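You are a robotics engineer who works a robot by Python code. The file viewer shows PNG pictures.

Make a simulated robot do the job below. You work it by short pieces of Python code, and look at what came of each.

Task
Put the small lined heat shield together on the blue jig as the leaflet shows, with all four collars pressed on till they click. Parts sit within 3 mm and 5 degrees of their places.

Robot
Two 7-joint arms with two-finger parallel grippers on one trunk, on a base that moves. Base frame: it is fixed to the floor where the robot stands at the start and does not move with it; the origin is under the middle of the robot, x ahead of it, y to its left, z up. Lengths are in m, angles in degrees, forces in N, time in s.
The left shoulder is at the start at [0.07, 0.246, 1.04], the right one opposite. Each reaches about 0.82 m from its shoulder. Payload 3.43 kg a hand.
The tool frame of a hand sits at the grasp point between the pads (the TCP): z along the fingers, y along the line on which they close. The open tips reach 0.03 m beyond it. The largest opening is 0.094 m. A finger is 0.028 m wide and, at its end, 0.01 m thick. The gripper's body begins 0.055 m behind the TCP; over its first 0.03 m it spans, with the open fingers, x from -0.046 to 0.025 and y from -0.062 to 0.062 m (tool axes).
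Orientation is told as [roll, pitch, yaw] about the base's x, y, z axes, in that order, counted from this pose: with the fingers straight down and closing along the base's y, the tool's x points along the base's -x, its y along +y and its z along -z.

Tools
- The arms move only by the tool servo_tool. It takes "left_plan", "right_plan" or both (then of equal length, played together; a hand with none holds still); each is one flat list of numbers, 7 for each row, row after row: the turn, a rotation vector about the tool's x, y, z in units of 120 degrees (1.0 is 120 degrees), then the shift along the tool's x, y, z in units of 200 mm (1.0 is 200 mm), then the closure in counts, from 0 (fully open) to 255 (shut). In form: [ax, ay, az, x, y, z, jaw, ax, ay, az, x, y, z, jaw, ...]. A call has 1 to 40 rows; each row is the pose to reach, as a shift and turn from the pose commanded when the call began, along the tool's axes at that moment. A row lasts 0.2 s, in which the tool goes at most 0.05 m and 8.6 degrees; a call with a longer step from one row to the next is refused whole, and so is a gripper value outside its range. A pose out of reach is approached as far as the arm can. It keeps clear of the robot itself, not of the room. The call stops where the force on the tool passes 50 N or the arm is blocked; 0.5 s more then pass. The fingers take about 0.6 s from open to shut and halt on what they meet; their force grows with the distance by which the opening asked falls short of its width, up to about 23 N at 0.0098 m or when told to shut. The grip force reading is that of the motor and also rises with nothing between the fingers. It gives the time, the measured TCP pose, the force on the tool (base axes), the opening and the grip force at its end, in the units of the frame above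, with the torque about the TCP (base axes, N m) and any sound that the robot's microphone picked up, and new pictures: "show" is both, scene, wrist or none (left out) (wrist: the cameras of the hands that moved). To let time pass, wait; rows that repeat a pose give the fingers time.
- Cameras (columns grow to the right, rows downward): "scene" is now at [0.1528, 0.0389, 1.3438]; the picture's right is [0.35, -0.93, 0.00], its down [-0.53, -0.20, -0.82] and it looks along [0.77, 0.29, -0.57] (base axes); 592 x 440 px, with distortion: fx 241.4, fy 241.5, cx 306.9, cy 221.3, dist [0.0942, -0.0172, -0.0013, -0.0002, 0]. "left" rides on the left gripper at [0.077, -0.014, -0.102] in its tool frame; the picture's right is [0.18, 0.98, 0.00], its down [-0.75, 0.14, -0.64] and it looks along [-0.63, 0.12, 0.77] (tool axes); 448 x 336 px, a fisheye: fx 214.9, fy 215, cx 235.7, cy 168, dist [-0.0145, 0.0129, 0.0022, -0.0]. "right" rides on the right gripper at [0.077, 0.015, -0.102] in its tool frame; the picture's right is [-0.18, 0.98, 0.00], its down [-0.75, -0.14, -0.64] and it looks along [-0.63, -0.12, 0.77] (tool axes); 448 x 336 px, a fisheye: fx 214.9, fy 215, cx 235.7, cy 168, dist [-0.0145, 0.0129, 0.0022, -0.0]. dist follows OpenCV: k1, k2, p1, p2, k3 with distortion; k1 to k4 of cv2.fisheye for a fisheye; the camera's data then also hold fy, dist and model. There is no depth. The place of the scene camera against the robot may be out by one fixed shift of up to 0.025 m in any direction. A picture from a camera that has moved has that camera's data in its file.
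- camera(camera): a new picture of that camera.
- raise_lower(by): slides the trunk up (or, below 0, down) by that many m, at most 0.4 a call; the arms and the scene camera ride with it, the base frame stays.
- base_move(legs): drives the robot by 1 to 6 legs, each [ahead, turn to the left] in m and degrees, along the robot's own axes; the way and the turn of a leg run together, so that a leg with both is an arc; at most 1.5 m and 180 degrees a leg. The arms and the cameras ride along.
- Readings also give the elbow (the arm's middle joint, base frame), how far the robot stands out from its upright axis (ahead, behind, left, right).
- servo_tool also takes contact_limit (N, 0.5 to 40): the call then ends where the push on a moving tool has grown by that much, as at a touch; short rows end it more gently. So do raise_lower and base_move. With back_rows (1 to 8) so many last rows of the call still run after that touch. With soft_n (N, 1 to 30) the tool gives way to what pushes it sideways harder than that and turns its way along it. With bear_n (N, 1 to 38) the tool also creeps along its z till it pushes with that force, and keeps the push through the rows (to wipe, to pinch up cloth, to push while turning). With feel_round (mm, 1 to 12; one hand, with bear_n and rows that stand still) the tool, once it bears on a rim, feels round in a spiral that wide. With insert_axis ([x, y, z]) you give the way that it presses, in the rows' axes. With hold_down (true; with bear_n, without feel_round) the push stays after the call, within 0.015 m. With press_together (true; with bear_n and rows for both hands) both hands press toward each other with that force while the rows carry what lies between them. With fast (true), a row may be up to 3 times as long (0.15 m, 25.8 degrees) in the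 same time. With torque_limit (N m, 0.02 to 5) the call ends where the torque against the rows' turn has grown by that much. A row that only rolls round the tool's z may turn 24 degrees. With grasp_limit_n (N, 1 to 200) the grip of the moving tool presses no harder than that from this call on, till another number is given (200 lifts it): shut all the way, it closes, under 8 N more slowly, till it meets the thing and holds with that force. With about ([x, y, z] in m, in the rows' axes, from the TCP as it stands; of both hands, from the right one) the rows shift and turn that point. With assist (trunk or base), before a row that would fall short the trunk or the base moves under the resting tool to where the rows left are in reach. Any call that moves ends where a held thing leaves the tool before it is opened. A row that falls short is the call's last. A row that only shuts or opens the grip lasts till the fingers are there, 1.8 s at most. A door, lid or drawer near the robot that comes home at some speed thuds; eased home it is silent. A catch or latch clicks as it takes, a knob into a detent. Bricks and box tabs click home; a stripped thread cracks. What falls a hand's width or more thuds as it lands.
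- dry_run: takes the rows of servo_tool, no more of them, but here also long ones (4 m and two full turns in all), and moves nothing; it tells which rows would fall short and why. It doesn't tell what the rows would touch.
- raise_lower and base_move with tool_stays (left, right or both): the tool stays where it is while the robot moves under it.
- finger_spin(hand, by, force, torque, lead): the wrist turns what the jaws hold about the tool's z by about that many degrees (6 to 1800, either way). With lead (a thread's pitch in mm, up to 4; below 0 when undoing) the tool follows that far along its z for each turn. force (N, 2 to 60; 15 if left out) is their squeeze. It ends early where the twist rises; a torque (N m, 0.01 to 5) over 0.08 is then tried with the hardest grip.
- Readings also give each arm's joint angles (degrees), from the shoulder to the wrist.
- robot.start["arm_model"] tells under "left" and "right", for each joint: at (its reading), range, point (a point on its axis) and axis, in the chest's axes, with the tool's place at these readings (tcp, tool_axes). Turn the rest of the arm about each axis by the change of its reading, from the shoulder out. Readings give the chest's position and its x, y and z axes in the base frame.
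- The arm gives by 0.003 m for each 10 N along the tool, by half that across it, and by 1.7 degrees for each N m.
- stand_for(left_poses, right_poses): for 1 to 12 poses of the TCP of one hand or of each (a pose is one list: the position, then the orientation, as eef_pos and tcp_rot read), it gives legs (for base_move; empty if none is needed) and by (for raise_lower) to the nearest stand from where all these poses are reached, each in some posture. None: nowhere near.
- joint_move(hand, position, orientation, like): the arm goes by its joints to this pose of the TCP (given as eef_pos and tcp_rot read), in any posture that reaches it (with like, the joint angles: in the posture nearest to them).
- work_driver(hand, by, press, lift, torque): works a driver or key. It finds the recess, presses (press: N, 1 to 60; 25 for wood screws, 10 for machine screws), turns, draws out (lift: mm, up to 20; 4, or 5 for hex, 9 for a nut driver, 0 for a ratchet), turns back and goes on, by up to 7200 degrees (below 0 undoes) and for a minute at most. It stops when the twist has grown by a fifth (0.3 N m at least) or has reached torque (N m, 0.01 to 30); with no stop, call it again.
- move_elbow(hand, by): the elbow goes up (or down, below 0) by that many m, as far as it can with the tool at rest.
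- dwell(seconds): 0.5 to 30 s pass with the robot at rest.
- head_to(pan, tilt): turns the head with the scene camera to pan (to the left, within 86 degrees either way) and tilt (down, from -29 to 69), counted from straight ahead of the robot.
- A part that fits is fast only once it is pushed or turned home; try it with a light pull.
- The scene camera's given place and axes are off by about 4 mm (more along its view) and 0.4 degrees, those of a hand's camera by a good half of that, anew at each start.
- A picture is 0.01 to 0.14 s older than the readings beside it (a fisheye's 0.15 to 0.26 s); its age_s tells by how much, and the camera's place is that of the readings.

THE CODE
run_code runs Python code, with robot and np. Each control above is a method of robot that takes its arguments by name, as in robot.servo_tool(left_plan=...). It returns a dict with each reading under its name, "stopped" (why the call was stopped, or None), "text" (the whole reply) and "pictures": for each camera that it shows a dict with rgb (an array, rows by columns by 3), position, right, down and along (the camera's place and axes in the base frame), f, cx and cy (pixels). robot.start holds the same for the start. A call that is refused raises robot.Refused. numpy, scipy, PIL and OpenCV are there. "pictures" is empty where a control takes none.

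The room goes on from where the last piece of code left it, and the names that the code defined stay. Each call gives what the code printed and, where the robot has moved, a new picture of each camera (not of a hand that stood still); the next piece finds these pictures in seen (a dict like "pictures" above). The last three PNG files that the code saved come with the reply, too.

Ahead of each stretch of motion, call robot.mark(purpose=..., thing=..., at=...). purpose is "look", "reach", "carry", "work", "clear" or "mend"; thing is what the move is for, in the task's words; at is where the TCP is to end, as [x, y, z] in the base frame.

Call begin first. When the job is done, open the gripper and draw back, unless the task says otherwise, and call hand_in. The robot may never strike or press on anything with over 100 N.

Request:
begin()

```text
The code runs in /workdir/runs/start0.
time_s: 0.0
left_eef_pos: [0.514, 0.2465, 1.1531]
left_tcp_rot: [0.0, 0.0, 0.0]
left_wrist_force: [0.6, -0.7, 0.5]
left_wrist_torque: [0.01, 0.01, 0.02]
left_opening: 0.094
left_gripper_force: 0.0
left_joint angles: [162.2, 11.8, 14.8, 73.0, 21.4, -112.5, 47.1]
left_elbow: [0.182, 0.2966, 1.3038]
right_eef_pos: [0.3887, -0.1703, 1.1188]
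right_tcp_rot: [0.1, -0.1, 0.1]
right_wrist_force: [0.5, -0.3, 0.1]
right_wrist_torque: [-0.02, 0.01, 0.03]
right_opening: 0.0943
right_gripper_force: 0.1
right_joint angles: [169.6, 34.0, 42.5, 106.3, 3.4, -109.3, 79.1]
right_elbow: [0.1345, -0.3917, 1.2829]
trunk travel left (down, up): [-0.62, 0.22]
robot x, y, heading: [0.0029, 0.0003, 0.3]
stands out: [0.574, 0.272, 0.361, 0.47]
chest position: [-0.0008, 0.0005, 1.0397]
chest axes: [[1.0, 0.0, -0.0001], [0.0, 1.0, 0.0], [0.0001, 0.0, 1.0]]
head pan, tilt: [20.8, 34.8]
at 0 s; pictures: scene, right, left
```

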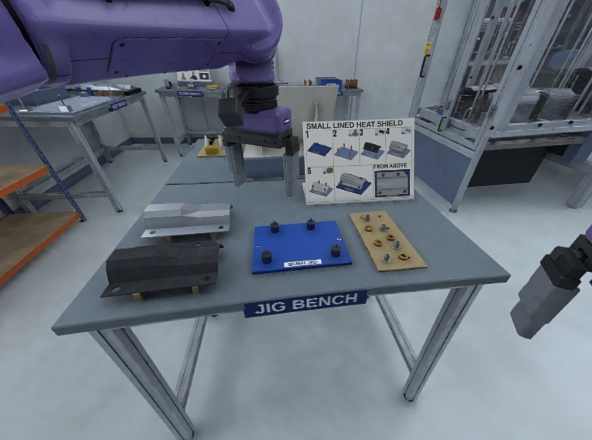

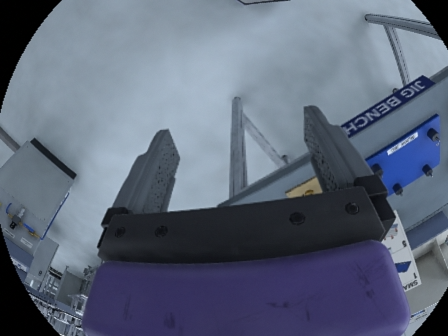

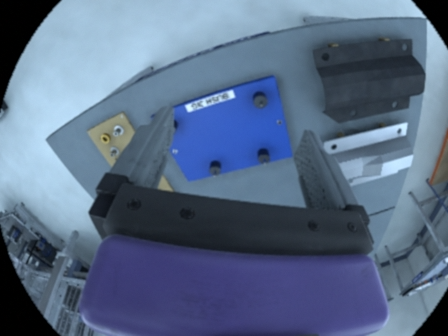

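```python
from PIL import Image
import cv2
print(robot.start.keys())
P=robot.start['pictures']
for k,v in P.items():
    print(k,{a:b for a,b in v.items() if a!='rgb'})
def crop(p,box,s,name):
    im=Image.fromarray(p['rgb'] if isinstance(p,dict) else p).crop(box)
    im=im.resize((int(im.width*s),int(im.height*s)),Image.LANCZOS); im.save(name)
crop(P['scene'],(295,110,425,210),9,'a.png')
crop(P['scene'],(240,200,440,285),7,'b.png')
crop(P['scene'],(90,190,250,310),7,'c.png')
print(robot.start['arm_model'])
```

```text
dict_keys(['stopped', 'text', 'time_s', 'left_eef_pos', 'left_tcp_rot', 'left_wrist_force', 'left_wrist_torque', 'left_opening', 'left_gripper_force', 'left_joint angles', 'left_elbow', 'right_eef_pos', 'right_tcp_rot', 'right_wrist_force', 'right_wrist_torque', 'right_opening', 'right_gripper_force', 'right_joint angles', 'right_elbow', 'trunk travel left (down, up)', 'robot x, y, heading', 'stands out', 'chest position', 'chest axes', 'head pan, tilt', 'pictures', 'arm_model'])
scene {'position': array([0.1528, 0.0389, 1.3438]), 'right': array([ 0.3549, -0.9349,  0.    ]), 'down': array([-0.5332, -0.2024, -0.8215]), 'along': array([ 0.768 ,  0.2916, -0.5703]), 'f': 241.4, 'cx': 306.9, 'cy': 221.3, 'fy': 241.5, 'dist': array([ 0.0942, -0.0172, -0.0013, -0.0002,  0.    ]), 'model': 'radial', 'age_s': 0.021}
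right {'position': array([ 0.3116, -0.1536,  1.2193]), 'right': array([0.1835, 0.983 , 0.0013]), 'down': array([ 0.7537, -0.1415,  0.6418]), 'along': array([ 0.6311, -0.1168, -0.7669]), 'f': 214.9, 'cx': 235.7, 'cy': 168.0, 'fy': 215.0, 'dist': array([-0.0145,  0.0129,  0.0022, -0.    ]), 'model': 'fisheye', 'age_s': 0.176}
left {'position': array([0.4358, 0.2318, 1.2542]), 'right': array([-0.1856,  0.9827,  0.0023]), 'down': array([0.7535, 0.1407, 0.6422]), 'along': array([ 0.6307,  0.121 , -0.7665]), 'f': 214.9, 'cx': 235.7, 'cy': 168.0, 'fy': 215.0, 'dist': array([-0.0145,  0.0129,  0.0022, -0.    ]), 'model': 'fisheye', 'age_s': 0.251}
{'left': {'at': [162.17, 11.77, 14.76, 72.95, 21.4, -112.52, 47.13], 'range': [[-66.0, 170.0], [-23.0, 147.0], [-147.0, 147.0], [2.0, 144.0], [-164.0, 164.0], [-164.0, 164.0], [-172.0, 172.0]], 'point': [[0.0699, 0.1771, 0.0001], [0.0699, 0.2463, 0.0001], [0.0959, 0.264, 0.081], [0.1844, 0.298, 0.2626], [0.29, 0.2868, 0.2952], [0.5136, 0.2462, 0.3037], [0.5137, 0.2462, 0.2487]], 'axis': [[0.0, -1.0, 0.0], [-0.952, 0.0, 0.3061], [-0.2997, -0.204, -0.932], [0.1821, 0.9467, -0.2658], [-0.9832, 0.1786, -0.0375], [-0.6348, -0.5892, 0.4998], [-0.0005, -0.0001, 1.0]], 'slides': [False, False, False, False, False, False, False], 'tcp': [0.5137, 0.2462, 0.1137], 'tool_axes': [[-1.0, -0.0002, -0.0005], [-0.0002, 1.0, 0.0001], [0.0005, 0.0001, -1.0]]}, 'right': {'at': [169.6, 33.98, 42.52, 106.34, 3.39, -109.32, 79.13], 'range': [[-66.0, 170.0], [-23.0, 147.0], [-147.0, 147.0], [2.0, 144.0], [-164.0, 164.0], [-164.0, 164.0], [-172.0, 172.0]], 'point': [[0.0699, -0.1771, 0.0001], [0.0699, -0.2463, 0.0001], [0.0829, -0.2948, 0.0709], [0.1367, -0.3915, 0.2433], [0.2245, -0.3283, 0.2685], [0.3881, -0.1703, 0.2683], [0.3881, -0.1702, 0.2133]], 'axis':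 [[0.0, -1.0, 0.0], [0.9836, 0.0, -0.1804], [0.1496, -0.559, 0.8156], [-0.5904, 0.6112, 0.5272], [0.719, 0.695, -0.0005], [0.8512, -0.1613, -0.4994], [0.0011, 0.0012, -1.0]], 'slides': [False, False, False, False, False, False, False], 'tcp': [0.3883, -0.17, 0.0783], 'tool_axes': [[-1.0, -0.0017, -0.0011], [-0.0017, 1.0, 0.0012], [0.0011, 0.0012, -1.0]]}}
at 0 s; pictures: a.png, b.png, c.png
```

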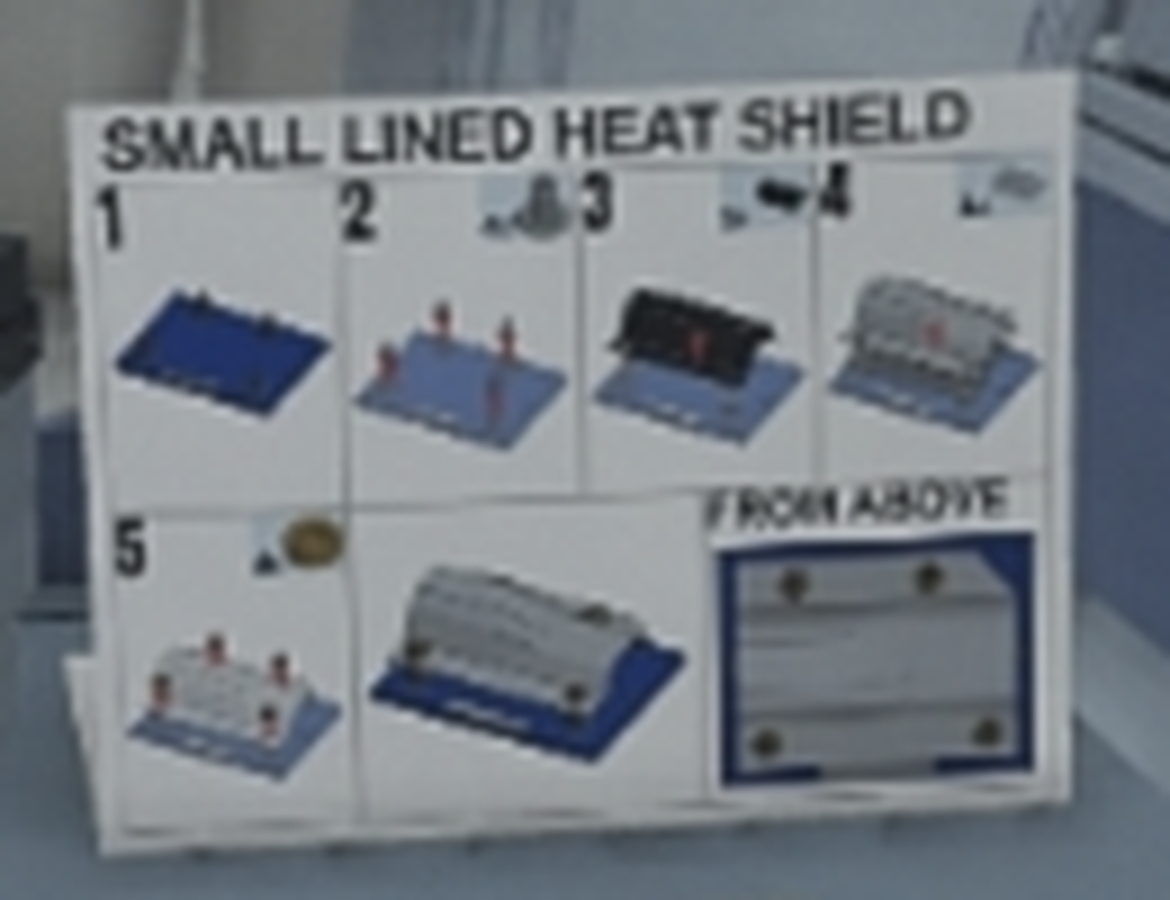

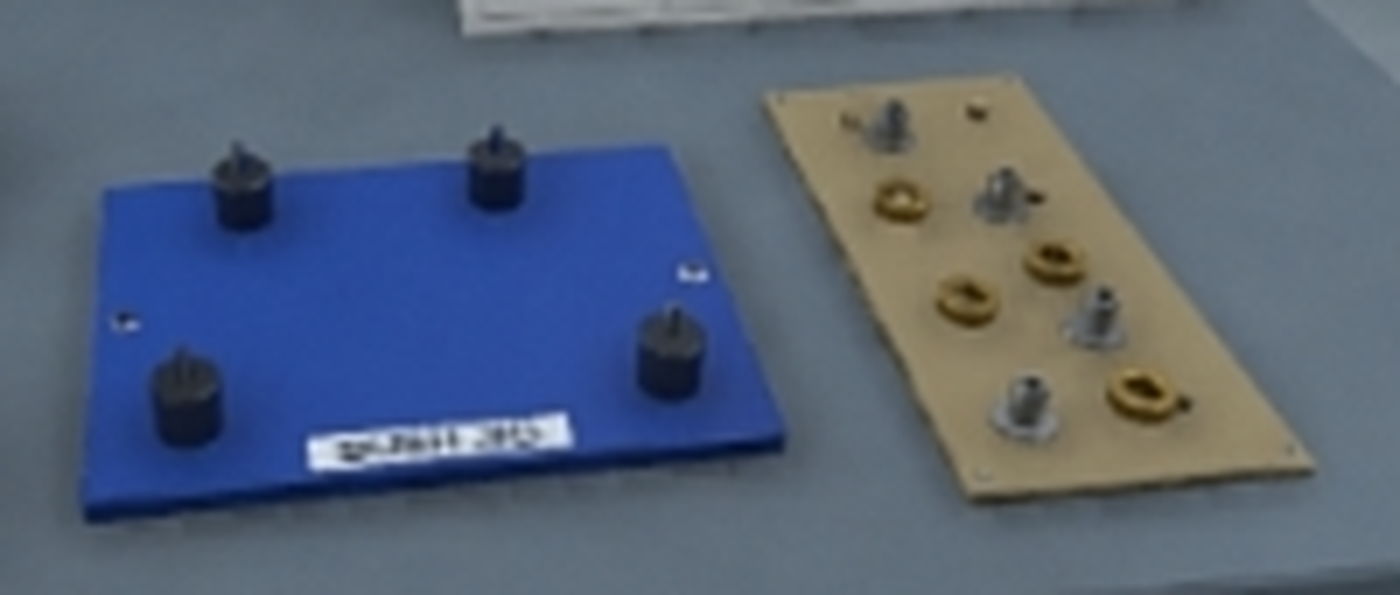

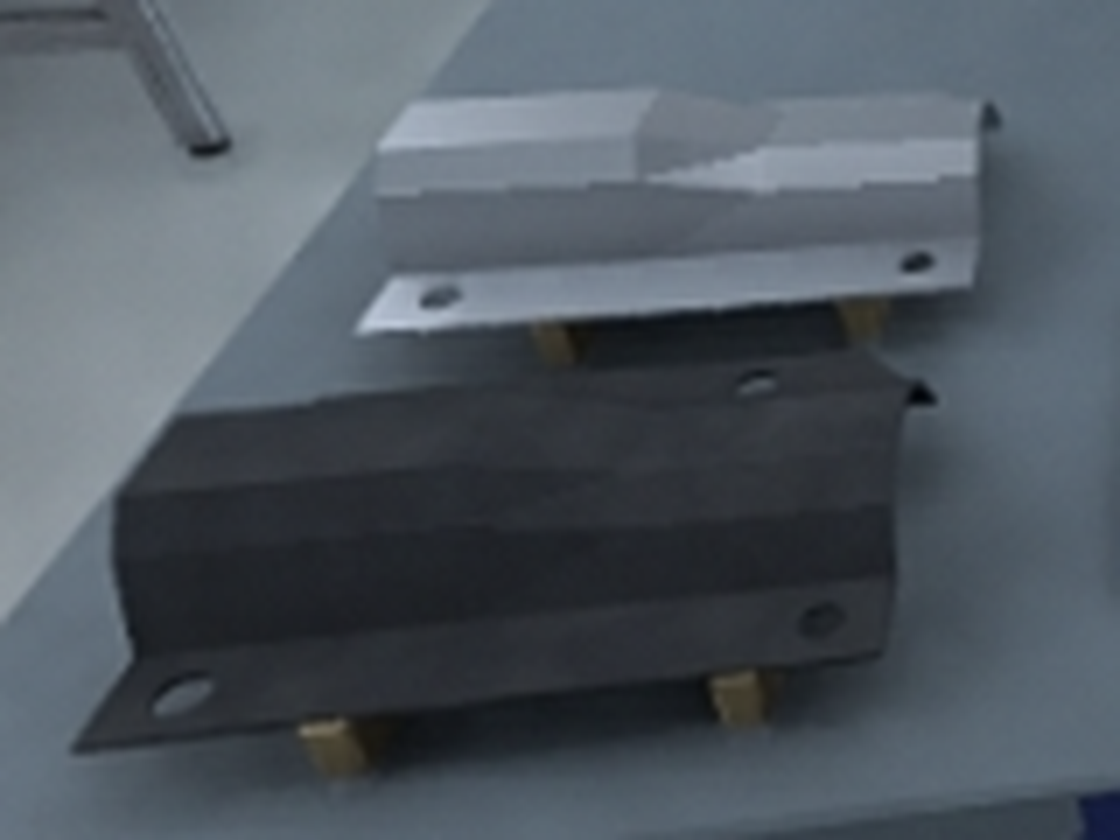

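```python
crop(P['left'],(70,60,300,200),6,'a.png')
crop(P['left'],(290,20,440,200),6,'b.png')
crop(P['right'],(270,60,448,230),6,'c.png')
```

```text
at 0 s; pictures: a.png, b.png, c.png
```

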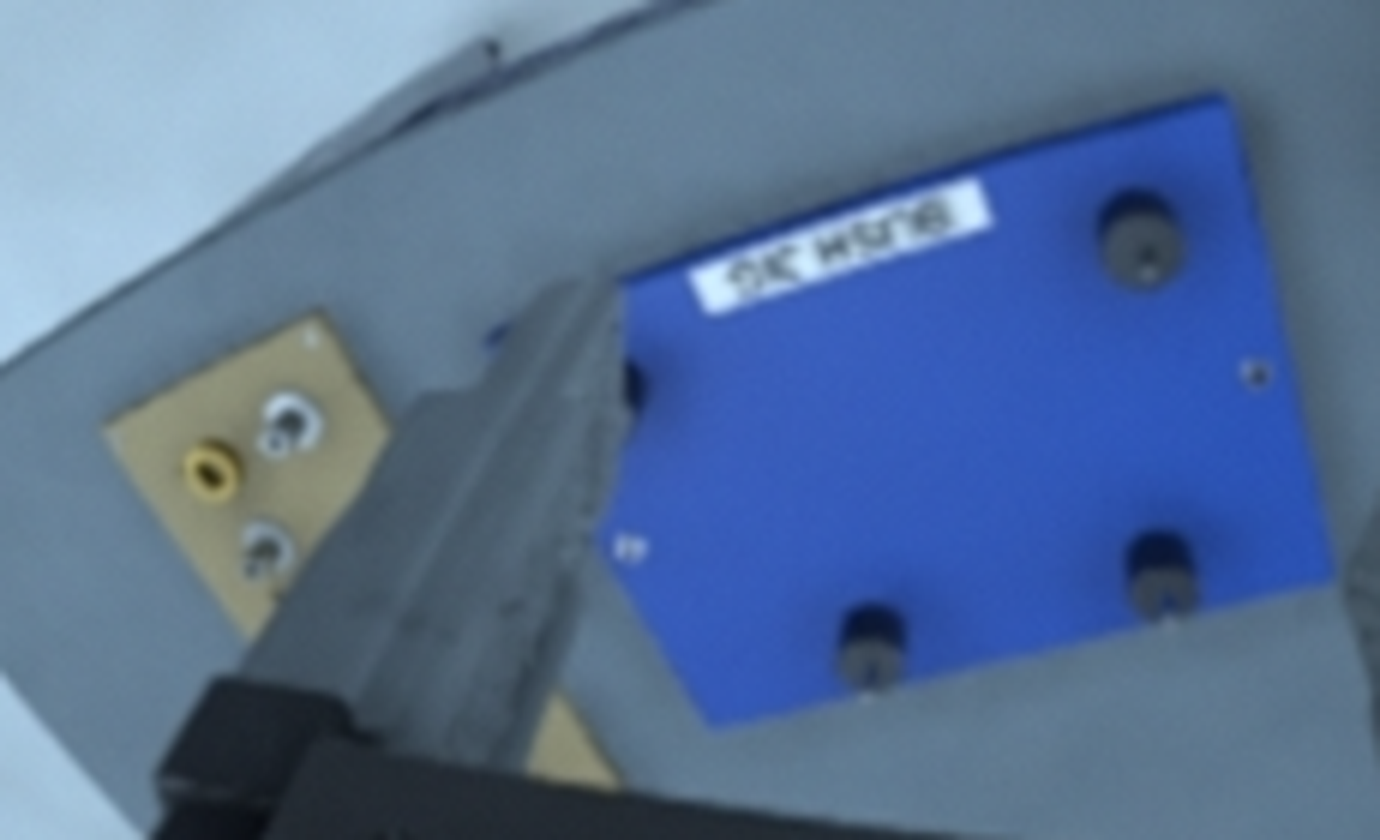

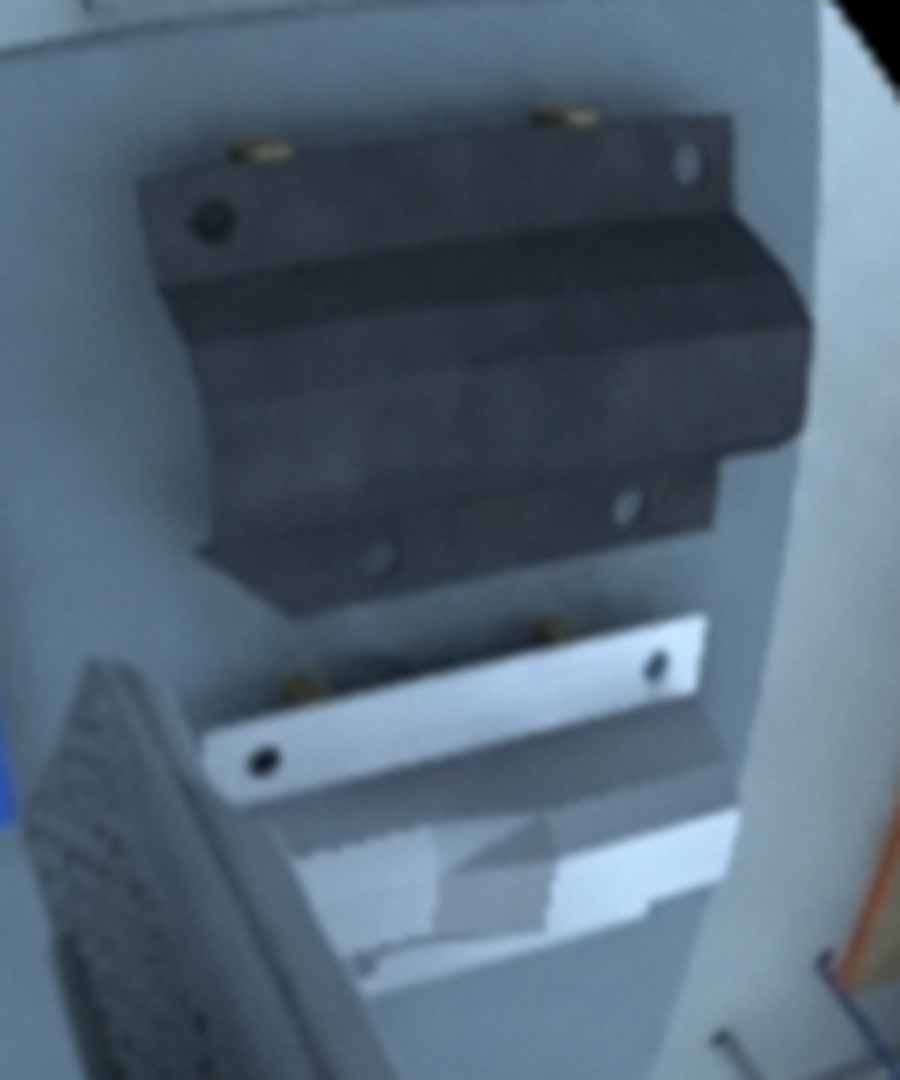

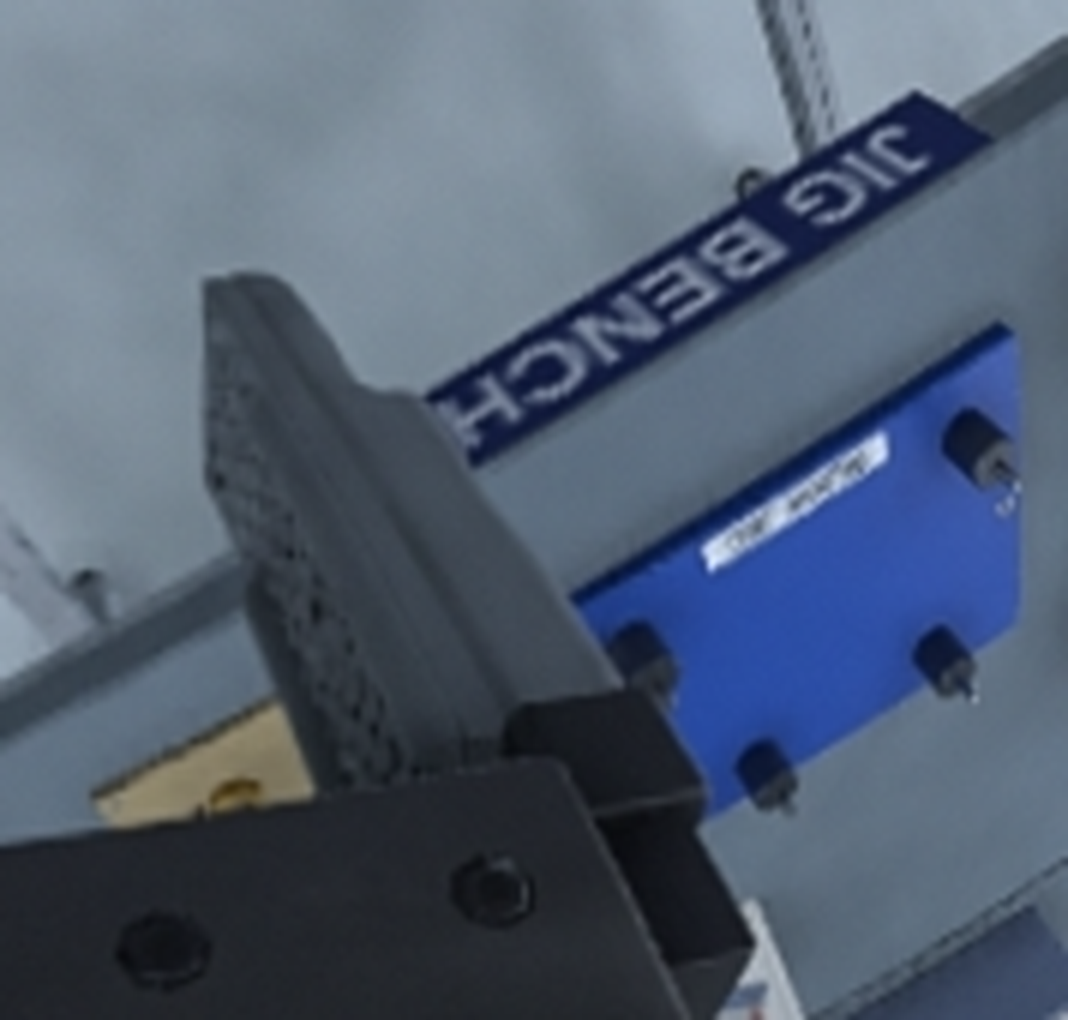

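```python
from scipy.spatial.transform import Rotation as Rot
from scipy.optimize import least_squares
np.set_printoptions(precision=4,suppress=True,linewidth=160)
def KD(p): return np.array([[p['f'],0,p['cx']],[0,p.get('fy',p['f']),p['cy']],[0,0,1.]]),np.array(p['dist'],float)
def Rc(p):
    R=np.array([p['right'],p['down'],p['along']],float).T
    U,S,V=np.linalg.svd(R); return U@V
def ray(p,uv):
    K,D=KD(p); uv=np.array(uv,float).reshape(-1,1,2)
    n=(cv2.fisheye.undistortPoints(uv,K,D) if p['model']=='fisheye' else cv2.undistortPoints(uv,K,D)).reshape(-1,2)
    d=np.c_[n,np.ones(len(n))]@Rc(p).T
    d/=np.linalg.norm(d,axis=1)[:,None]
    return d[0] if len(d)==1 else d
def proj(p,X):
    K,D=KD(p); X=np.array(X,float); one=X.ndim==1
    c=(X.reshape(-1,3)-p['position'])@Rc(p)
    if p['model']=='fisheye':
        r=np.hypot(c[:,0],c[:,1])+1e-12; th=np.arctan2(r,c[:,2]); td=th*(1+D[0]*th**2+D[1]*th**4+D[2]*th**6+D[3]*th**8)
        uv=np.c_[K[0,0]*td*c[:,0]/r+K[0,2],K[1,1]*td*c[:,1]/r+K[1,2]]
    else:
        x=c[:,0]/c[:,2];y=c[:,1]/c[:,2];r2=x*x+y*y;k=1+D[0]*r2+D[1]*r2*r2+D[4]*r2**3
        uv=np.c_[K[0,0]*(x*k+2*D[2]*x*y+D[3]*(r2+2*x*x))+K[0,2],K[1,1]*(y*k+D[2]*(r2+2*y*y)+2*D[3]*x*y)+K[1,2]]
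    return uv[0] if one else uv
def onz(p,uv,z):
    d=ray(p,uv); o=p['position']
    if d.ndim==1: return o+d*(z-o[2])/d[2]
    return o+d*((z-o[2])/d[:,2])[:,None]
def tri(obs):
    A=np.zeros((3,3));b=np.zeros(3)
    for p,uv in obs:
        d=ray(p,uv);M=np.eye(3)-np.outer(d,d);A+=M;b+=M@p['position']
    X=np.linalg.solve(A,b)
    r=least_squares(lambda X:np.concatenate([proj(p,X)-uv for p,uv in obs]),X)
    return r.x,r.fun
def cu(box,s,u,v): return np.array([box[0]+(u+.5)/s-.5,box[1]+(v+.5)/s-.5])
S0,L0,R0=P['scene'],P['left'],P['right']
sb=lambda u,v:(S0,cu((240,200),7,u,v))
sc=lambda u,v:(S0,cu((90,190),7,u,v))
la=lambda u,v:(L0,cu((70,60),6,u,v))
lb=lambda u,v:(L0,cu((290,20),6,u,v))
rc=lambda u,v:(R0,cu((270,60),6,u,v))
print('FL corner LR',tri([la(1228,104),rc(1016,338)]))
print('FL corner',tri([la(1228,104),rc(1016,338),sb(84,500)]))
print('BL corner LR',tri([la(1334,580),rc(1020,622)]))
print('BL corner',tri([la(1334,580),rc(1020,622),sb(105,188)]))
print('BR corner',tri([la(712,728),sb(668,146)]))
print('pinFL tip LR',tri([la(1150,268),rc(1016,486)]))
print('pinFL tip',tri([la(1150,268),rc(1016,486),sb(181,349)]))
print('pinBL tip LR',tri([la(1171,620),rc(974,697)]))
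print('pinBL tip',tri([la(1171,620),rc(974,697),sb(238,145)]))
print('pinBR tip LR',tri([la(870,697),rc(790,808)]))
print('pinBR tip',tri([la(870,697),rc(790,808),sb(497,126)]))
print('card FL',tri([la(320,310),sb(968,495)]))
print('card FR',tri([la(105,432),sb(1315,467),rc(92,797)]))
print('liner FL',tri([lb(686,162),sc(184,692)]))
print('liner FR',tri([lb(213,221),sc(820,619)]))
print('liner BR',tri([lb(378,556),sc(757,382)]))
print('sh FL',tri([lb(656,666),sc(440,297)]))
print('sh FR',tri([lb(264,761),sc(917,262)]))
```

```text
FL corner LR (array([0.5283, 0.3221, 0.8655]), array([-0.2359,  0.3889,  0.2891, -0.5543]))
FL corner (array([0.5272, 0.3261, 0.8664]), array([ 2.026 ,  0.4319,  1.5484, -0.8294,  4.0652,  1.1128]))
BL corner LR (array([0.6982, 0.4144, 0.8653]), array([-0.2022,  0.358 ,  0.1733, -0.5229]))
BL corner (array([0.6969, 0.4181, 0.8683]), array([ 1.7054,  0.9829,  1.5671, -0.3701,  3.4136,  2.0547]))
BR corner (array([0.7941, 0.1856, 0.8928]), array([-0.3475,  0.4009, -0.5124,  0.5183]))
pinFL tip LR (array([0.5736, 0.3036, 0.9045]), array([-0.364 ,  0.6395,  0.4107, -0.9535]))
pinFL tip (array([0.572 , 0.3061, 0.9083]), array([ 1.4313,  0.9241,  2.0859, -0.7231,  3.7422,  1.8393]))
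pinBL tip LR (array([0.7016, 0.3448, 0.9024]), array([-0.2487,  0.4865,  0.1864, -0.7181]))
pinBL tip (array([0.6989, 0.3468, 0.9077]), array([ 1.3177,  1.2246,  1.9512, -0.3016,  3.3246,  2.5153]))
pinBR tip LR (array([0.76  , 0.2458, 0.8978]), array([-0.0077,  0.0167,  0.0035, -0.0233]))
pinBR tip (array([0.7572, 0.2478, 0.9036]), array([0.872 , 0.9785, 1.7609, 0.6379, 2.3088, 2.8108]))
card FL (array([0.6437, 0.0266, 0.8688]), array([-0.4893,  0.484 , -0.6099,  0.5855]))
card FR (array([ 0.7218, -0.0993,  0.8505]), array([-0.1619,  0.962 ,  0.1985,  2.28  ,  0.9961,  0.9813]))
liner FL (array([0.3642, 0.5844, 0.8722]), array([5.4969, 0.5192, 4.0086, 3.3305]))
liner FR (array([0.4564, 0.4041, 0.884 ]), array([ 3.8841, -0.6086,  4.7274,  1.2162]))
liner BR (array([0.5441, 0.5048, 0.8899]), array([3.9123, 0.113 , 4.3619, 1.7926]))
sh FL (array([0.5549, 0.6902, 0.8704]), array([4.245 , 1.2859, 3.2693, 3.0149]))
sh FR (array([0.6286, 0.4907, 0.8986]), array([ 3.186 , -0.0781,  3.9643,  0.9623]))
at 0 s; pictures: none, as the robot has not moved
```

```python
obs0={'FLc':[la(1228,104),rc(1016,338),sb(84,500)],'BLc':[la(1334,580),rc(1020,622),sb(105,188)],'BRc':[la(712,728),sb(668,146)],
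'pFL':[la(1150,268),rc(1016,486),sb(181,349)],'pBL':[la(1171,620),rc(974,697),sb(238,145)],'pBR':[la(870,697),rc(790,808),sb(497,126)],
'cardFL':[la(320,310),sb(968,495)],'cardFR':[la(105,432),sb(1315,467),rc(92,797)],'linFL':[lb(686,162),sc(184,692)],'linFR':[lb(213,221),sc(820,619)],'linBR':[lb(378,556),sc(757,382)],
'shFL':[lb(656,666),sc(440,297)],'shFR':[lb(264,761),sc(917,262)],'scrL':[la(1256,374),sb(124,320),rc(1005,506)],'scrR':[la(630,548),sb(693,270)],
'lab1':[la(978,180),sb(310,471),rc(885,433)],'lab2':[la(690,271),sb(574,446),rc(702,546)],'lab3':[la(708,314),sb(566,414),rc(710,572)],'lab4':[la(994,223),sb(307,437),rc(888,462)],
'lin_c1':[lb(732,114),sc(72,751)],'lin_c2':[lb(137,180),sc(884,657)],'lin_c3':[lb(195,552),sc(938,402)],'lin_c4':[lb(295,618),sc(862,348)],'sh_c1':[lb(706,614),sc(355,334)],'sh_c2':[lb(200,735),sc(974,286)]}
def shifted(p,t,w=(0,0,0)):
    q=dict(p); R=Rot.from_rotvec(w).as_matrix()
    q['position']=p['position']+np.array(t)
    for k in('right','down','along'): q[k]=R@p[k]
    return q
names=list(obs0); X0=np.array([tri(obs0[n])[0] for n in names])
def res(x):
    S=shifted(S0,x[:3],x[3:6]);L=shifted(L0,x[6:9],x[9:12]);R=shifted(R0,x[12:15],x[15:18]);X=x[18:].reshape(-1,3);r=[]
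    for n,Xi in zip(names,X):
        for p,uv in obs0[n]:
            q=S if p is S0 else L if p is L0 else R
            r+=list((proj(q,Xi)-uv)/0.35)
    r+=list(x[:3]/0.015)+list(x[3:6]/np.radians(.3))+list(x[6:9]/.0015)+list(x[9:12]/np.radians(.2))+list(x[12:15]/.0015)+list(x[15:18]/np.radians(.2))
    d=dict(zip(names,X))
    for g in (['FLc','BLc','BRc','lab1','lab2','lab3','lab4'],['pFL','pBL','pBR'],['cardFL','cardFR'],['linFL','linFR','linBR','lin_c1','lin_c2','lin_c3','lin_c4','shFL','shFR','sh_c1','sh_c2']):
        z=np.array([d[k][2] for k in g]); r+=list((z-z.mean())/0.0007)
    return np.array(r)
s=least_squares(res,np.r_[np.zeros(18),X0.ravel()],loss='soft_l1')
print(s.x[:18].reshape(-1,3),np.sqrt(np.mean(s.fun**2)))
M0=dict(zip(names,s.x[18:].reshape(-1,3)))
for n in names: print(n,M0[n])
S0c=shifted(S0,s.x[:3],s.x[3:6]);L0c=shifted(L0,s.x[6:9],s.x[9:12]);R0c=shifted(R0,s.x[12:15],s.x[15:18]); scene_off0=s.x[:6].copy()
for n,uv in dict(tFL=(52,328),tFR=(511,275),tBL=(167,184)).items(): print(n,onz(S0c,uv,0.86))
print('leaflet',onz(S0c,(306,205),.86),onz(S0c,(414,199),.86))
```

```text
[[ 0.0126 -0.0025 -0.019 ]
 [-0.0024  0.0025 -0.0049]
 [ 0.0003 -0.0001  0.0006]
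 [ 0.0006 -0.0002 -0.0003]
 [-0.0005  0.0001 -0.0005]
 [-0.0045 -0.002   0.0045]] 0.5857965900767688
FLc [0.5289 0.3236 0.8613]
BLc [0.7001 0.4167 0.8615]
BRc [0.8249 0.182  0.8614]
pFL [0.575  0.305  0.9006]
pBL [0.7028 0.346  0.9004]
pBR [0.7584 0.2454 0.9   ]
cardFL [0.6538 0.0185 0.8497]
cardFR [ 0.7203 -0.1005  0.8488]
linFL [0.3711 0.5682 0.8749]
linFR [0.4611 0.4021 0.8749]
linBR [0.5524 0.5073 0.8749]
shFL [0.5553 0.6692 0.8747]
shFR [0.6446 0.5009 0.8748]
scrL [0.6201 0.3593 0.8622]
scrR [0.7343 0.1463 0.8631]
lab1 [0.5704 0.2521 0.8615]
lab2 [0.6171 0.1629 0.8613]
lab3 [0.6319 0.1708 0.8616]
lab4 [0.5847 0.2599 0.8616]
lin_c1 [0.3455 0.58   0.8746]
lin_c2 [0.4565 0.374  0.8745]
lin_c3 [0.5702 0.4363 0.8746]
lin_c4 [0.5848 0.4846 0.8749]
sh_c1 [0.5255 0.6806 0.8747]
sh_c2 [0.6395 0.4686 0.8747]
tFL [0.2712 0.607  0.86  ]
tFR [ 0.7487 -0.2796  0.86  ]
tBL [0.8363 0.9052 0.86  ]
leaflet [0.8863 0.3089 0.86  ] [ 1.0696 -0.0602  0.86  ]
at 0 s; pictures: none, as the robot has not moved
```

```python
TH=np.radians(28.2)
def setB(th):
    global TH,U,V,Z,B
    TH=th;U=np.array([np.cos(th),np.sin(th),0]);V=np.array([-np.sin(th),np.cos(th),0]);Z=np.array([0,0,1.]);B=np.array([U,V,Z]).T
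setB(TH)
tb=lambda X:np.array(X)@B
fb=lambda X:np.array(X)@B.T
for n in names: print(n,tb(M0[n]))
def onplane(p,uv,n,c):
    d=ray(p,uv);o=p['position'];return o+d*(c-o@n)/(d@n)
vL=tb(M0['lin_c1'])[1];vR=tb(M0['lin_c2'])[1]
print('liner left end scene')
for q in [(72,751),(135,655),(113,560),(120,497),(180,418)]: print(tb(onplane(S0c,sc(*q)[1],V,vL)))
print('liner left end L')
for q in [(732,114),(732,208),(785,268),(812,322),(802,430),(775,450),(713,525)]: print(tb(onplane(L0c,lb(*q)[1],V,vL)))
print('liner right end L')
for q in [(137,180),(160,287),(190,345),(207,415),(215,490),(213,540),(195,552)]: print(tb(onplane(L0c,lb(*q)[1],V,vR)))
print('tri')
for a,b in [((135,655),(732,208)),((113,560),(785,268)),((120,497),(812,322)),((180,418),(802,430)),((897,575),(160,287)),((893,505),(190,345)),((895,445),(207,415)),
 ((392,277),(698,694)),((378,196),(728,760)),((380,150),(738,810)),((410,100),(724,878)),((637,133),(553,862)),((660,90),(545,930)),((763,148),(440,882)),((760,190),(432,826)),((638,178),(548,815))]:
    X,r=tri([(S0c,sc(*a)[1]),(L0c,lb(*b)[1])]);print(tb(X),r)
g=lambda im,gm:(255*(im/255.)**gm).astype(np.uint8)
def stack(cam,n=8):
    ps=[robot.camera(camera=cam)['pictures'][cam] for i in range(n)]
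    q=dict(ps[-1]); q['rgb']=np.mean([p['rgb'].astype(float) for p in ps],0).round().astype(np.uint8); q['sd']=np.std([p['rgb'].astype(float) for p in ps],0).mean(); return q
st=lambda im,lo,hi:np.clip((im.astype(float)-lo)/(hi-lo)*255,0,255).astype(np.uint8)
crop(st(S0['rgb'],20,110),(90,230,230,310),10,'a.png')
crop(st(L0['rgb'],20,110),(300,30,440,130),10,'b.png')
```

```text
FLc [0.619  0.0353 0.8613]
BLc [0.8139 0.0364 0.8615]
BRc [ 0.813  -0.2294  0.8614]
pFL [ 0.6509 -0.0029  0.9006]
pBL [ 0.7829 -0.0271  0.9004]
pBR [ 0.7844 -0.1421  0.9   ]
cardFL [ 0.5849 -0.2927  0.8497]
cardFR [ 0.5873 -0.4289  0.8488]
linFL [0.5955 0.3254 0.8749]
linFR [0.5964 0.1365 0.8749]
linBR [0.7265 0.1861 0.8749]
shFL [0.8056 0.3273 0.8747]
shFR [0.8048 0.1369 0.8748]
scrL [0.7163 0.0236 0.8622]
scrR [ 0.7162 -0.2181  0.8631]
lab1 [ 0.6218 -0.0474  0.8615]
lab2 [ 0.6208 -0.1481  0.8613]
lab3 [ 0.6376 -0.1481  0.8616]
lab4 [ 0.6381 -0.0472  0.8616]
lin_c1 [0.5786 0.3479 0.8746]
lin_c2 [0.579  0.1139 0.8745]
lin_c3 [0.7087 0.115  0.8746]
lin_c4 [0.7444 0.1507 0.8749]
sh_c1 [0.7848 0.3515 0.8747]
sh_c2 [0.785  0.1108 0.8747]
liner left end scene
[0.5784 0.3479 0.8739]
[0.6146 0.3479 0.8757]
[0.6275 0.3479 0.9061]
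[0.6427 0.3479 0.9193]
[0.6804 0.3479 0.9201]
liner left end L
[0.5788 0.3479 0.875 ]
[0.6134 0.3479 0.8748]
[0.627  0.3479 0.9045]
[0.6413 0.3479 0.9201]
[0.6816 0.3479 0.9203]
[0.6953 0.3479 0.9071]
[0.7422 0.3479 0.8757]
liner right end L
[0.5791 0.1139 0.8756]
[0.6127 0.1139 0.8797]
[0.6255 0.1139 0.9007]
[0.6456 0.1139 0.9079]
[0.6708 0.1139 0.9072]
[0.6918 0.1139 0.9   ]
[0.7067 0.1139 0.8787]
tri
[0.6127 0.3462 0.8772] [0.1146 0.0916 0.1669 0.0098]
[0.6263 0.3468 0.9065] [0.2036 0.1812 0.3028 0.0329]
[0.6408 0.3465 0.9211] [-0.0822 -0.0774 -0.1231 -0.0176]
[0.6825 0.3496 0.9186] [-0.0339 -0.0323 -0.0502 -0.0093]
[0.6143 0.1153 0.8748] [-0.1159 -0.0153 -0.0938  0.0227]
[0.6271 0.1149 0.8964] [-0.2797 -0.0405 -0.2216  0.048 ]
[0.6457 0.1142 0.9076] [ 0.098   0.0144  0.0766 -0.015 ]
[0.8262 0.3543 0.874 ] [-0.3171 -0.2673 -0.4342 -0.1069]
[0.8377 0.3515 0.907 ] [-0.0068 -0.0065 -0.0096 -0.003 ]
[0.8564 0.3536 0.9186] [-0.0373 -0.0379 -0.0536 -0.0189]
[0.893  0.354  0.9216] [0.0422 0.0442 0.0609 0.0239]
[0.8524 0.2506 0.9213] [0.2133 0.1322 0.2342 0.0505]
[0.8895 0.2515 0.9222] [-0.1075 -0.0676 -0.1188 -0.029 ]
[0.8669 0.2075 0.9013] [0.1616 0.066  0.158  0.0167]
[0.8413 0.2046 0.8948] [0.2404 0.0934 0.2325 0.0177]
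[0.8385 0.2518 0.9081] [-0.3255 -0.1909 -0.3549 -0.0646]
at 0 s; pictures: a.png, b.png
```

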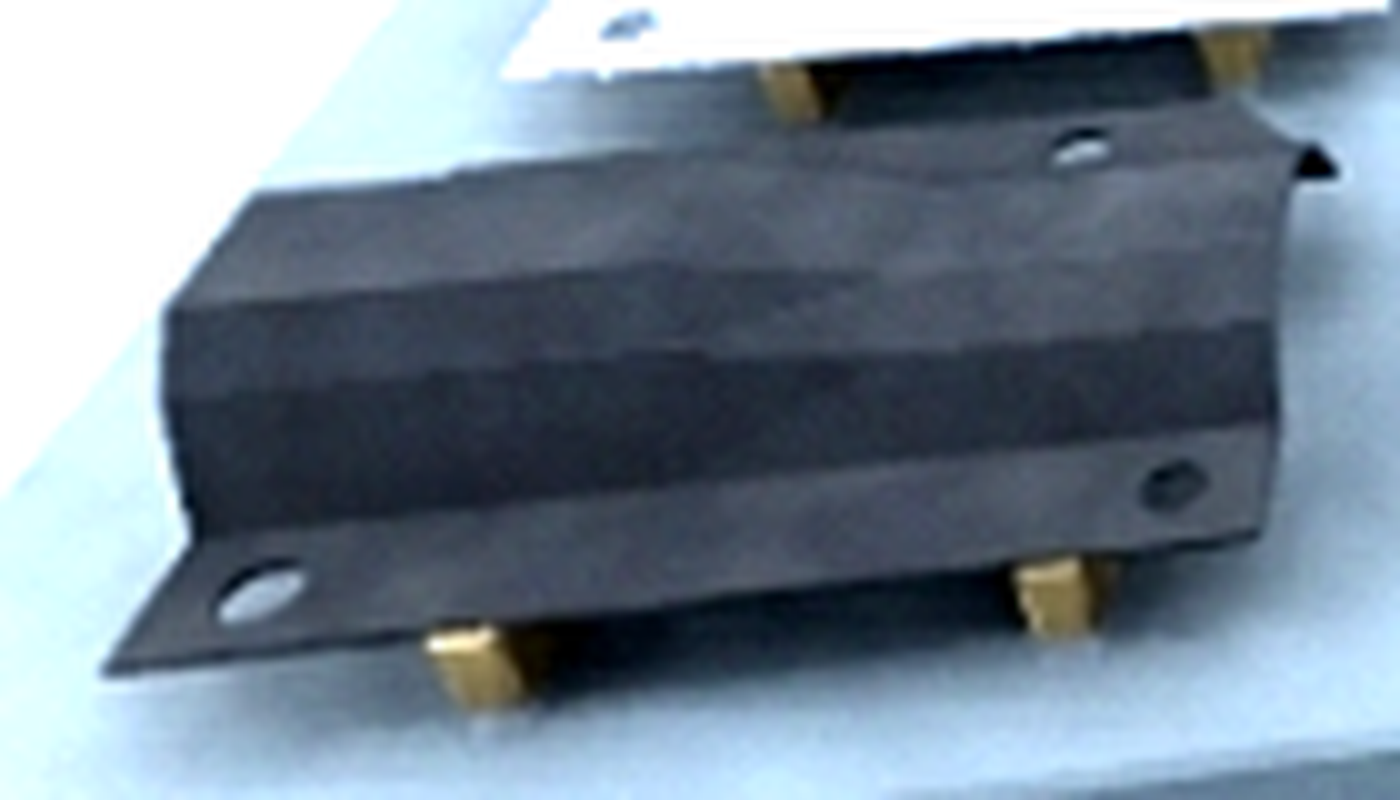

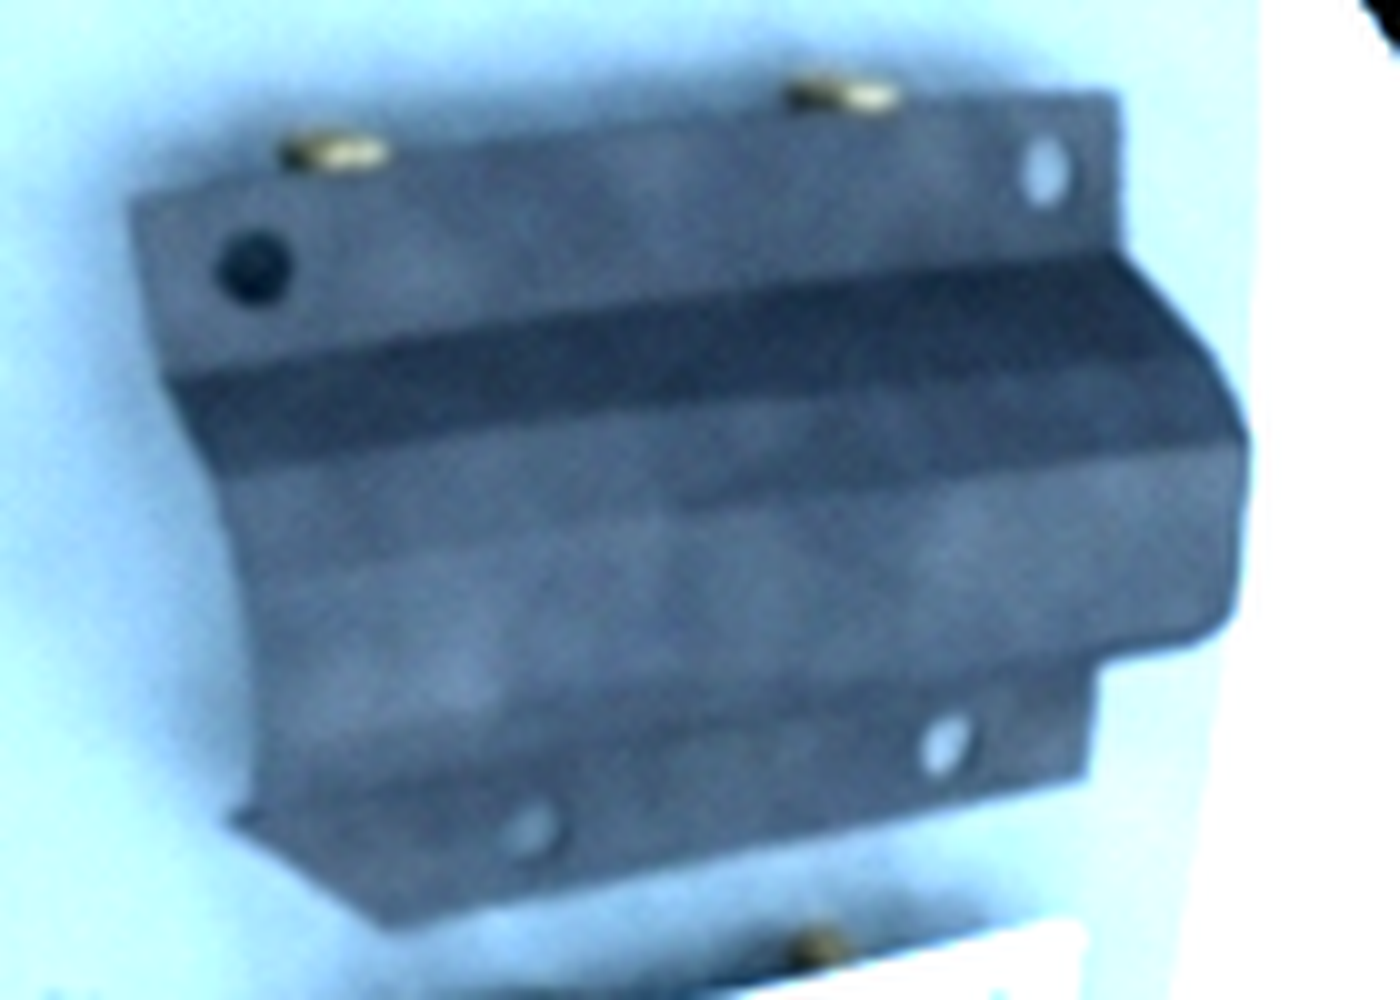

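```python
parts0={}
for n,uv in dict(s1=(1026,418),s2=(1097,330),s3=(1000,205),s4=(888,135),c1=(1143,395),c2=(967,302),c3=(1056,262),c4=(902,201)).items():
    parts0[n]=tb(onz(S0c,sb(*uv)[1],0.852));print(n,parts0[n])
print('pFR',tb(onz(S0c,sb(674,305)[1],0.9003)))
for n,uv in dict(tFL=(52,328),tFR=(511,275),tBL=(167,184)).items(): print(n,tb(onz(S0c,uv,0.847)))
l1=tb(onz(S0c,(306,205),.847));print(l1,tb(onz(S0c,(414,199),.847)), tb(onplane(S0c,(303,122),U,l1[0]+.08)))
pose=lambda u,v,z,yaw=0:list(fb([u,v,z]))+[0,0,28.2+yaw]
r=robot.stand_for(left_poses=[pose(.66,.26,.91),pose(.872,.26,.91),pose(.872,.26,1.0),pose(.717,-.07,.92),pose(.717,-.07,1.02)],right_poses=[pose(.62,-.33,.885),pose(.84,-.33,.885),pose(.84,-.33,.98),pose(.783,-.027,.92),pose(.783,-.027,1.0),pose(.651,0,.92),pose(.651,0,1.0)])
print(r['text'])
```

```text
s1 [ 0.6224 -0.33    0.852 ]
s2 [ 0.6691 -0.3803  0.852 ]
s3 [ 0.7583 -0.3746  0.852 ]
s4 [ 0.8206 -0.3429  0.852 ]
c1 [ 0.6294 -0.3811  0.852 ]
c2 [ 0.6933 -0.3337  0.852 ]
c3 [ 0.7148 -0.3825  0.852 ]
c4 [ 0.7672 -0.3311  0.852 ]
pFR [ 0.6519 -0.192   0.9003]
tFL [0.536  0.4195 0.847 ]
tFR [ 0.538  -0.6157  0.847 ]
tBL [1.1928 0.4151 0.847 ]
[ 0.9485 -0.1494  0.847 ] [ 0.9352 -0.5729  0.847 ] [ 1.0285 -0.15    1.1247]
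legs: [[0.0, 26.6], [0.3354, 0.0], [0.0, 3.4]]
by: 0.2
at 0 s; pictures: scene
```

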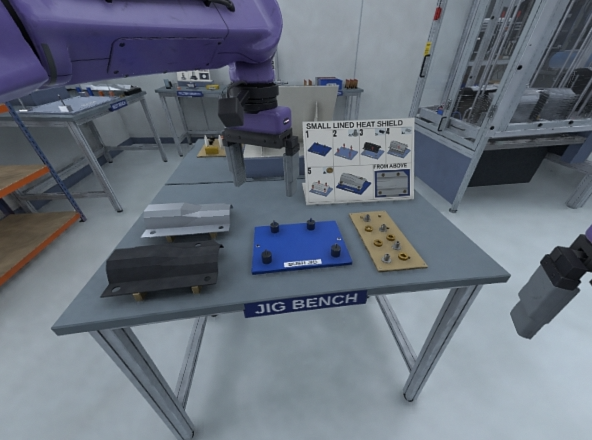

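```python
AM=robot.start['arm_model']
def fk(side,q,full=False):
    m=AM[side];R=np.eye(3);t=np.zeros(3);pts=[]
    for i in range(7):
        a=np.array(m['axis'][i]);p=np.array(m['point'][i]);pts.append(R@p+t)
        Ri=Rot.from_rotvec(a/np.linalg.norm(a)*np.radians(q[i]-m['at'][i])).as_matrix()
        t=R@(p-Ri@p)+t;R=R@Ri
    X=R@np.array(m['tcp'])+t;Rt=R@np.array(m['tool_axes']).T
    return (X,Rt,pts) if full else (X,Rt)
RD=np.diag([-1.,1,-1])
def Rof(rpy): return Rot.from_euler('xyz',rpy,degrees=True).as_matrix()@RD
def rpyof(R): return Rot.from_matrix(R@RD).as_euler('xyz',degrees=True)
def ik(side,X,R,q0=None):
    m=AM[side];rg=np.array(m['range']);q0=np.clip(np.array(m['at'] if q0 is None else q0),rg[:,0]+1.1,rg[:,1]-1.1)
    def f(q):
        x,r=fk(side,q);return np.r_[(x-X)*1000,Rot.from_matrix(r@R.T).as_rotvec()*200,(q-q0)*0.01]
    s=least_squares(f,q0,bounds=(rg[:,0]+1,rg[:,1]-1));return s.x,np.linalg.norm(s.fun[:6])
for bu,bv,cz in [(.29,-.07,1.04),(.32,-.07,1.04),(.30,-.07,1.14),(.32,-.07,1.2)]:
    print(bu,bv,cz)
    for side,ps in dict(left=[(.66,.26,.91),(.872,.26,.91),(.872,.26,1.0),(.717,-.07,.92),(.717,-.07,1.02)],right=[(.62,-.33,.885),(.82,-.34,.885),(.82,-.34,.98),(.783,-.027,.92),(.783,-.027,1.0),(.651,0,.92)]).items():
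        for p in ps:
            q,e=ik(side,np.array(p)-[bu,bv,cz],RD);print('  ',side,p,q.round(0),round(e,1),(fk(side,q,True)[2][3]+[bu,bv,cz]).round(2))
```

```text
0.29 -0.07 1.04
   left (0.66, 0.26, 0.91) [169. -13. -21. 131.  36. -53. -21.] 0.0 [0.44 0.12 1.31]
   left (0.872, 0.26, 0.91) [139.  20.   8.  78.  -2. -74.  25.] 0.0 [0.56 0.27 1.23]
   left (0.872, 0.26, 1.0) [145.  19.  10.  72.   4. -90.  29.] 0.0 [0.54 0.27 1.25]
   left (0.717, -0.07, 0.92) [159. -14.  32. 102.  17. -62.  51.] 0.0 [0.48 0.09 1.29]
   left (0.717, -0.07, 1.02) [166. -10.  33.  95.  23. -80.  57.] 0.0 [0.45 0.11 1.31]
   right (0.62, -0.33, 0.885) [166.  71.  19. 142. -47. -94.  84.] 0.0 [ 0.41 -0.59  1.14]
   right (0.82, -0.34, 0.885) [135.  40.  34.  96. -34. -80.  55.] 0.0 [ 0.54 -0.49  1.19]
   right (0.82, -0.34, 0.98) [144.  39.  37.  92. -22. -94.  58.] 0.0 [ 0.52 -0.48  1.22]
   right (0.783, -0.027, 0.92) [134.  -5.  47.  80. -11. -78.  75.] 0.0 [ 0.58 -0.27  1.22]
   right (0.783, -0.027, 1.0) [139.  -4.  49.  74.  -1. -91.  77.] 0.0 [ 0.56 -0.27  1.25]
   right (0.651, 0, 0.92) [149.  -6.  54. 103.  -9. -66.  85.] 0.0 [ 0.52 -0.26  1.27]
0.32 -0.07 1.04
   left (0.66, 0.26, 0.91) [169. -22. -25. 136.  49. -57. -32.] 2.6 [0.47 0.08 1.3 ]
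   left (0.872, 0.26, 0.91) [145.  22.   7.  87.  -6. -71.  26.] 0.0 [0.57 0.28 1.24]
   left (0.872, 0.26, 1.0) [152.  21.   9.  82.   1. -86.  30.] 0.0 [0.55 0.28 1.26]
   left (0.717, -0.07, 0.92) [163. -13.  35. 108.  18. -59.  52.] 0.0 [0.49 0.09 1.3 ]
   left (0.717, -0.07, 1.02) [169.  -6.  37. 101.  20. -79.  61.] 0.0 [0.47 0.13 1.32]
   right (0.62, -0.33, 0.885) [169.  72.  17. 143. -42. -98.  85.] 18.0 [ 0.44 -0.59  1.13]
   right (0.82, -0.34, 0.885) [139.  44.  33. 104. -37. -79.  59.] 0.0 [ 0.55 -0.51  1.19]
   right (0.82, -0.34, 0.98) [148.  43.  35.  99. -24. -94.  61.] 0.0 [ 0.53 -0.5   1.22]
   right (0.783, -0.027, 0.92) [137.  -3.  48.  87. -11. -75.  78.] 0.0 [ 0.6  -0.28  1.24]
   right (0.783, -0.027, 1.0) [143.  -2.  51.  82.  -2. -87.  79.] 0.0 [ 0.58 -0.28  1.26]
   right (0.651, 0, 0.92) [152.  -6.  56. 108.  -8. -63.  86.] 0.0 [ 0.54 -0.26  1.29]
0.3 -0.07 1.14
   left (0.66, 0.26, 0.91) [161.  22. -11. 133. -28. -33.  23.] 0.0 [0.48 0.29 1.38]
   left (0.872, 0.26, 0.91) [130.  20.   7.  82.  -8. -59.  21.] 0.0 [0.6  0.27 1.29]
   left (0.872, 0.26, 1.0) [140.  21.   8.  82.  -4. -71.  25.] 0.0 [0.57 0.27 1.33]
   left (0.717, -0.07, 0.92) [149. -21.  29. 105.  13. -44.  45.] 0.0 [0.53 0.06 1.36]
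   left (0.717, -0.07, 1.02) [161. -14.  33. 104.  17. -61.  51.] 0.0 [0.49 0.09 1.39]
   right (0.62, -0.33, 0.885) [147.  70.  17. 143. -72. -78.  84.] 0.0 [ 0.45 -0.59  1.21]
   right (0.82, -0.34, 0.885) [125.  39.  31.  98. -45. -65.  54.] 0.0 [ 0.58 -0.49  1.25]
   right (0.82, -0.34, 0.98) [136.  41.  33.  99. -36. -79.  56.] 0.0 [ 0.55 -0.49  1.29]
   right (0.783, -0.027, 0.92) [125.  -7.  43.  84. -21. -64.  75.] 0.0 [ 0.62 -0.26  1.29]
   right (0.783, -0.027, 1.0) [133.  -5.  47.  83. -13. -74.  76.] 0.0 [ 0.59 -0.27  1.32]
   right (0.651, 0, 0.92) [141. -14.  49. 106. -19. -49.  85.] 0.0 [ 0.56 -0.23  1.34]
0.32 -0.07 1.2
   left (0.66, 0.26, 0.91) [148.  16. -13. 134. -25. -15.  13.] 0.0 [0.56 0.26 1.42]
   left (0.872, 0.26, 0.91) [125.  20.   6.  85. -12. -48.  19.] 0.0 [0.63 0.27 1.33]
   left (0.872, 0.26, 1.0) [137.  22.   6.  88. -10. -60.  23.] 0.0 [0.59 0.28 1.38]
   left (0.717, -0.07, 0.92) [141. -22.  30. 107.   2. -34.  51.] 0.0 [0.58 0.05 1.39]
   left (0.717, -0.07, 1.02) [157. -18.  33. 110.  15. -49.  48.] 0.0 [0.52 0.07 1.44]
   right (0.62, -0.33, 0.885) [131.  70.  18. 142. -89. -70.  88.] 0.0 [ 0.49 -0.58  1.25]
   right (0.82, -0.34, 0.885) [119.  38.  29. 100. -54. -56.  55.] 0.0 [ 0.61 -0.49  1.29]
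   right (0.82, -0.34, 0.98) [132.  43.  31. 104. -45. -70.  57.] 0.0 [ 0.57 -0.5   1.33]
   right (0.783, -0.027, 0.92) [120. -10.  40.  86. -27. -55.  77.] 0.0 [ 0.64 -0.25  1.32]
   right (0.783, -0.027, 1.0) [130.  -6.  45.  89. -20. -64.  77.] 0.0 [ 0.62 -0.26  1.37]
   right (0.651, 0, 0.92) [137. -22.  45. 107. -22. -38.  84.] 0.0 [ 0.58 -0.19  1.38]
at 0 s; pictures: none, as the robot has not moved
```

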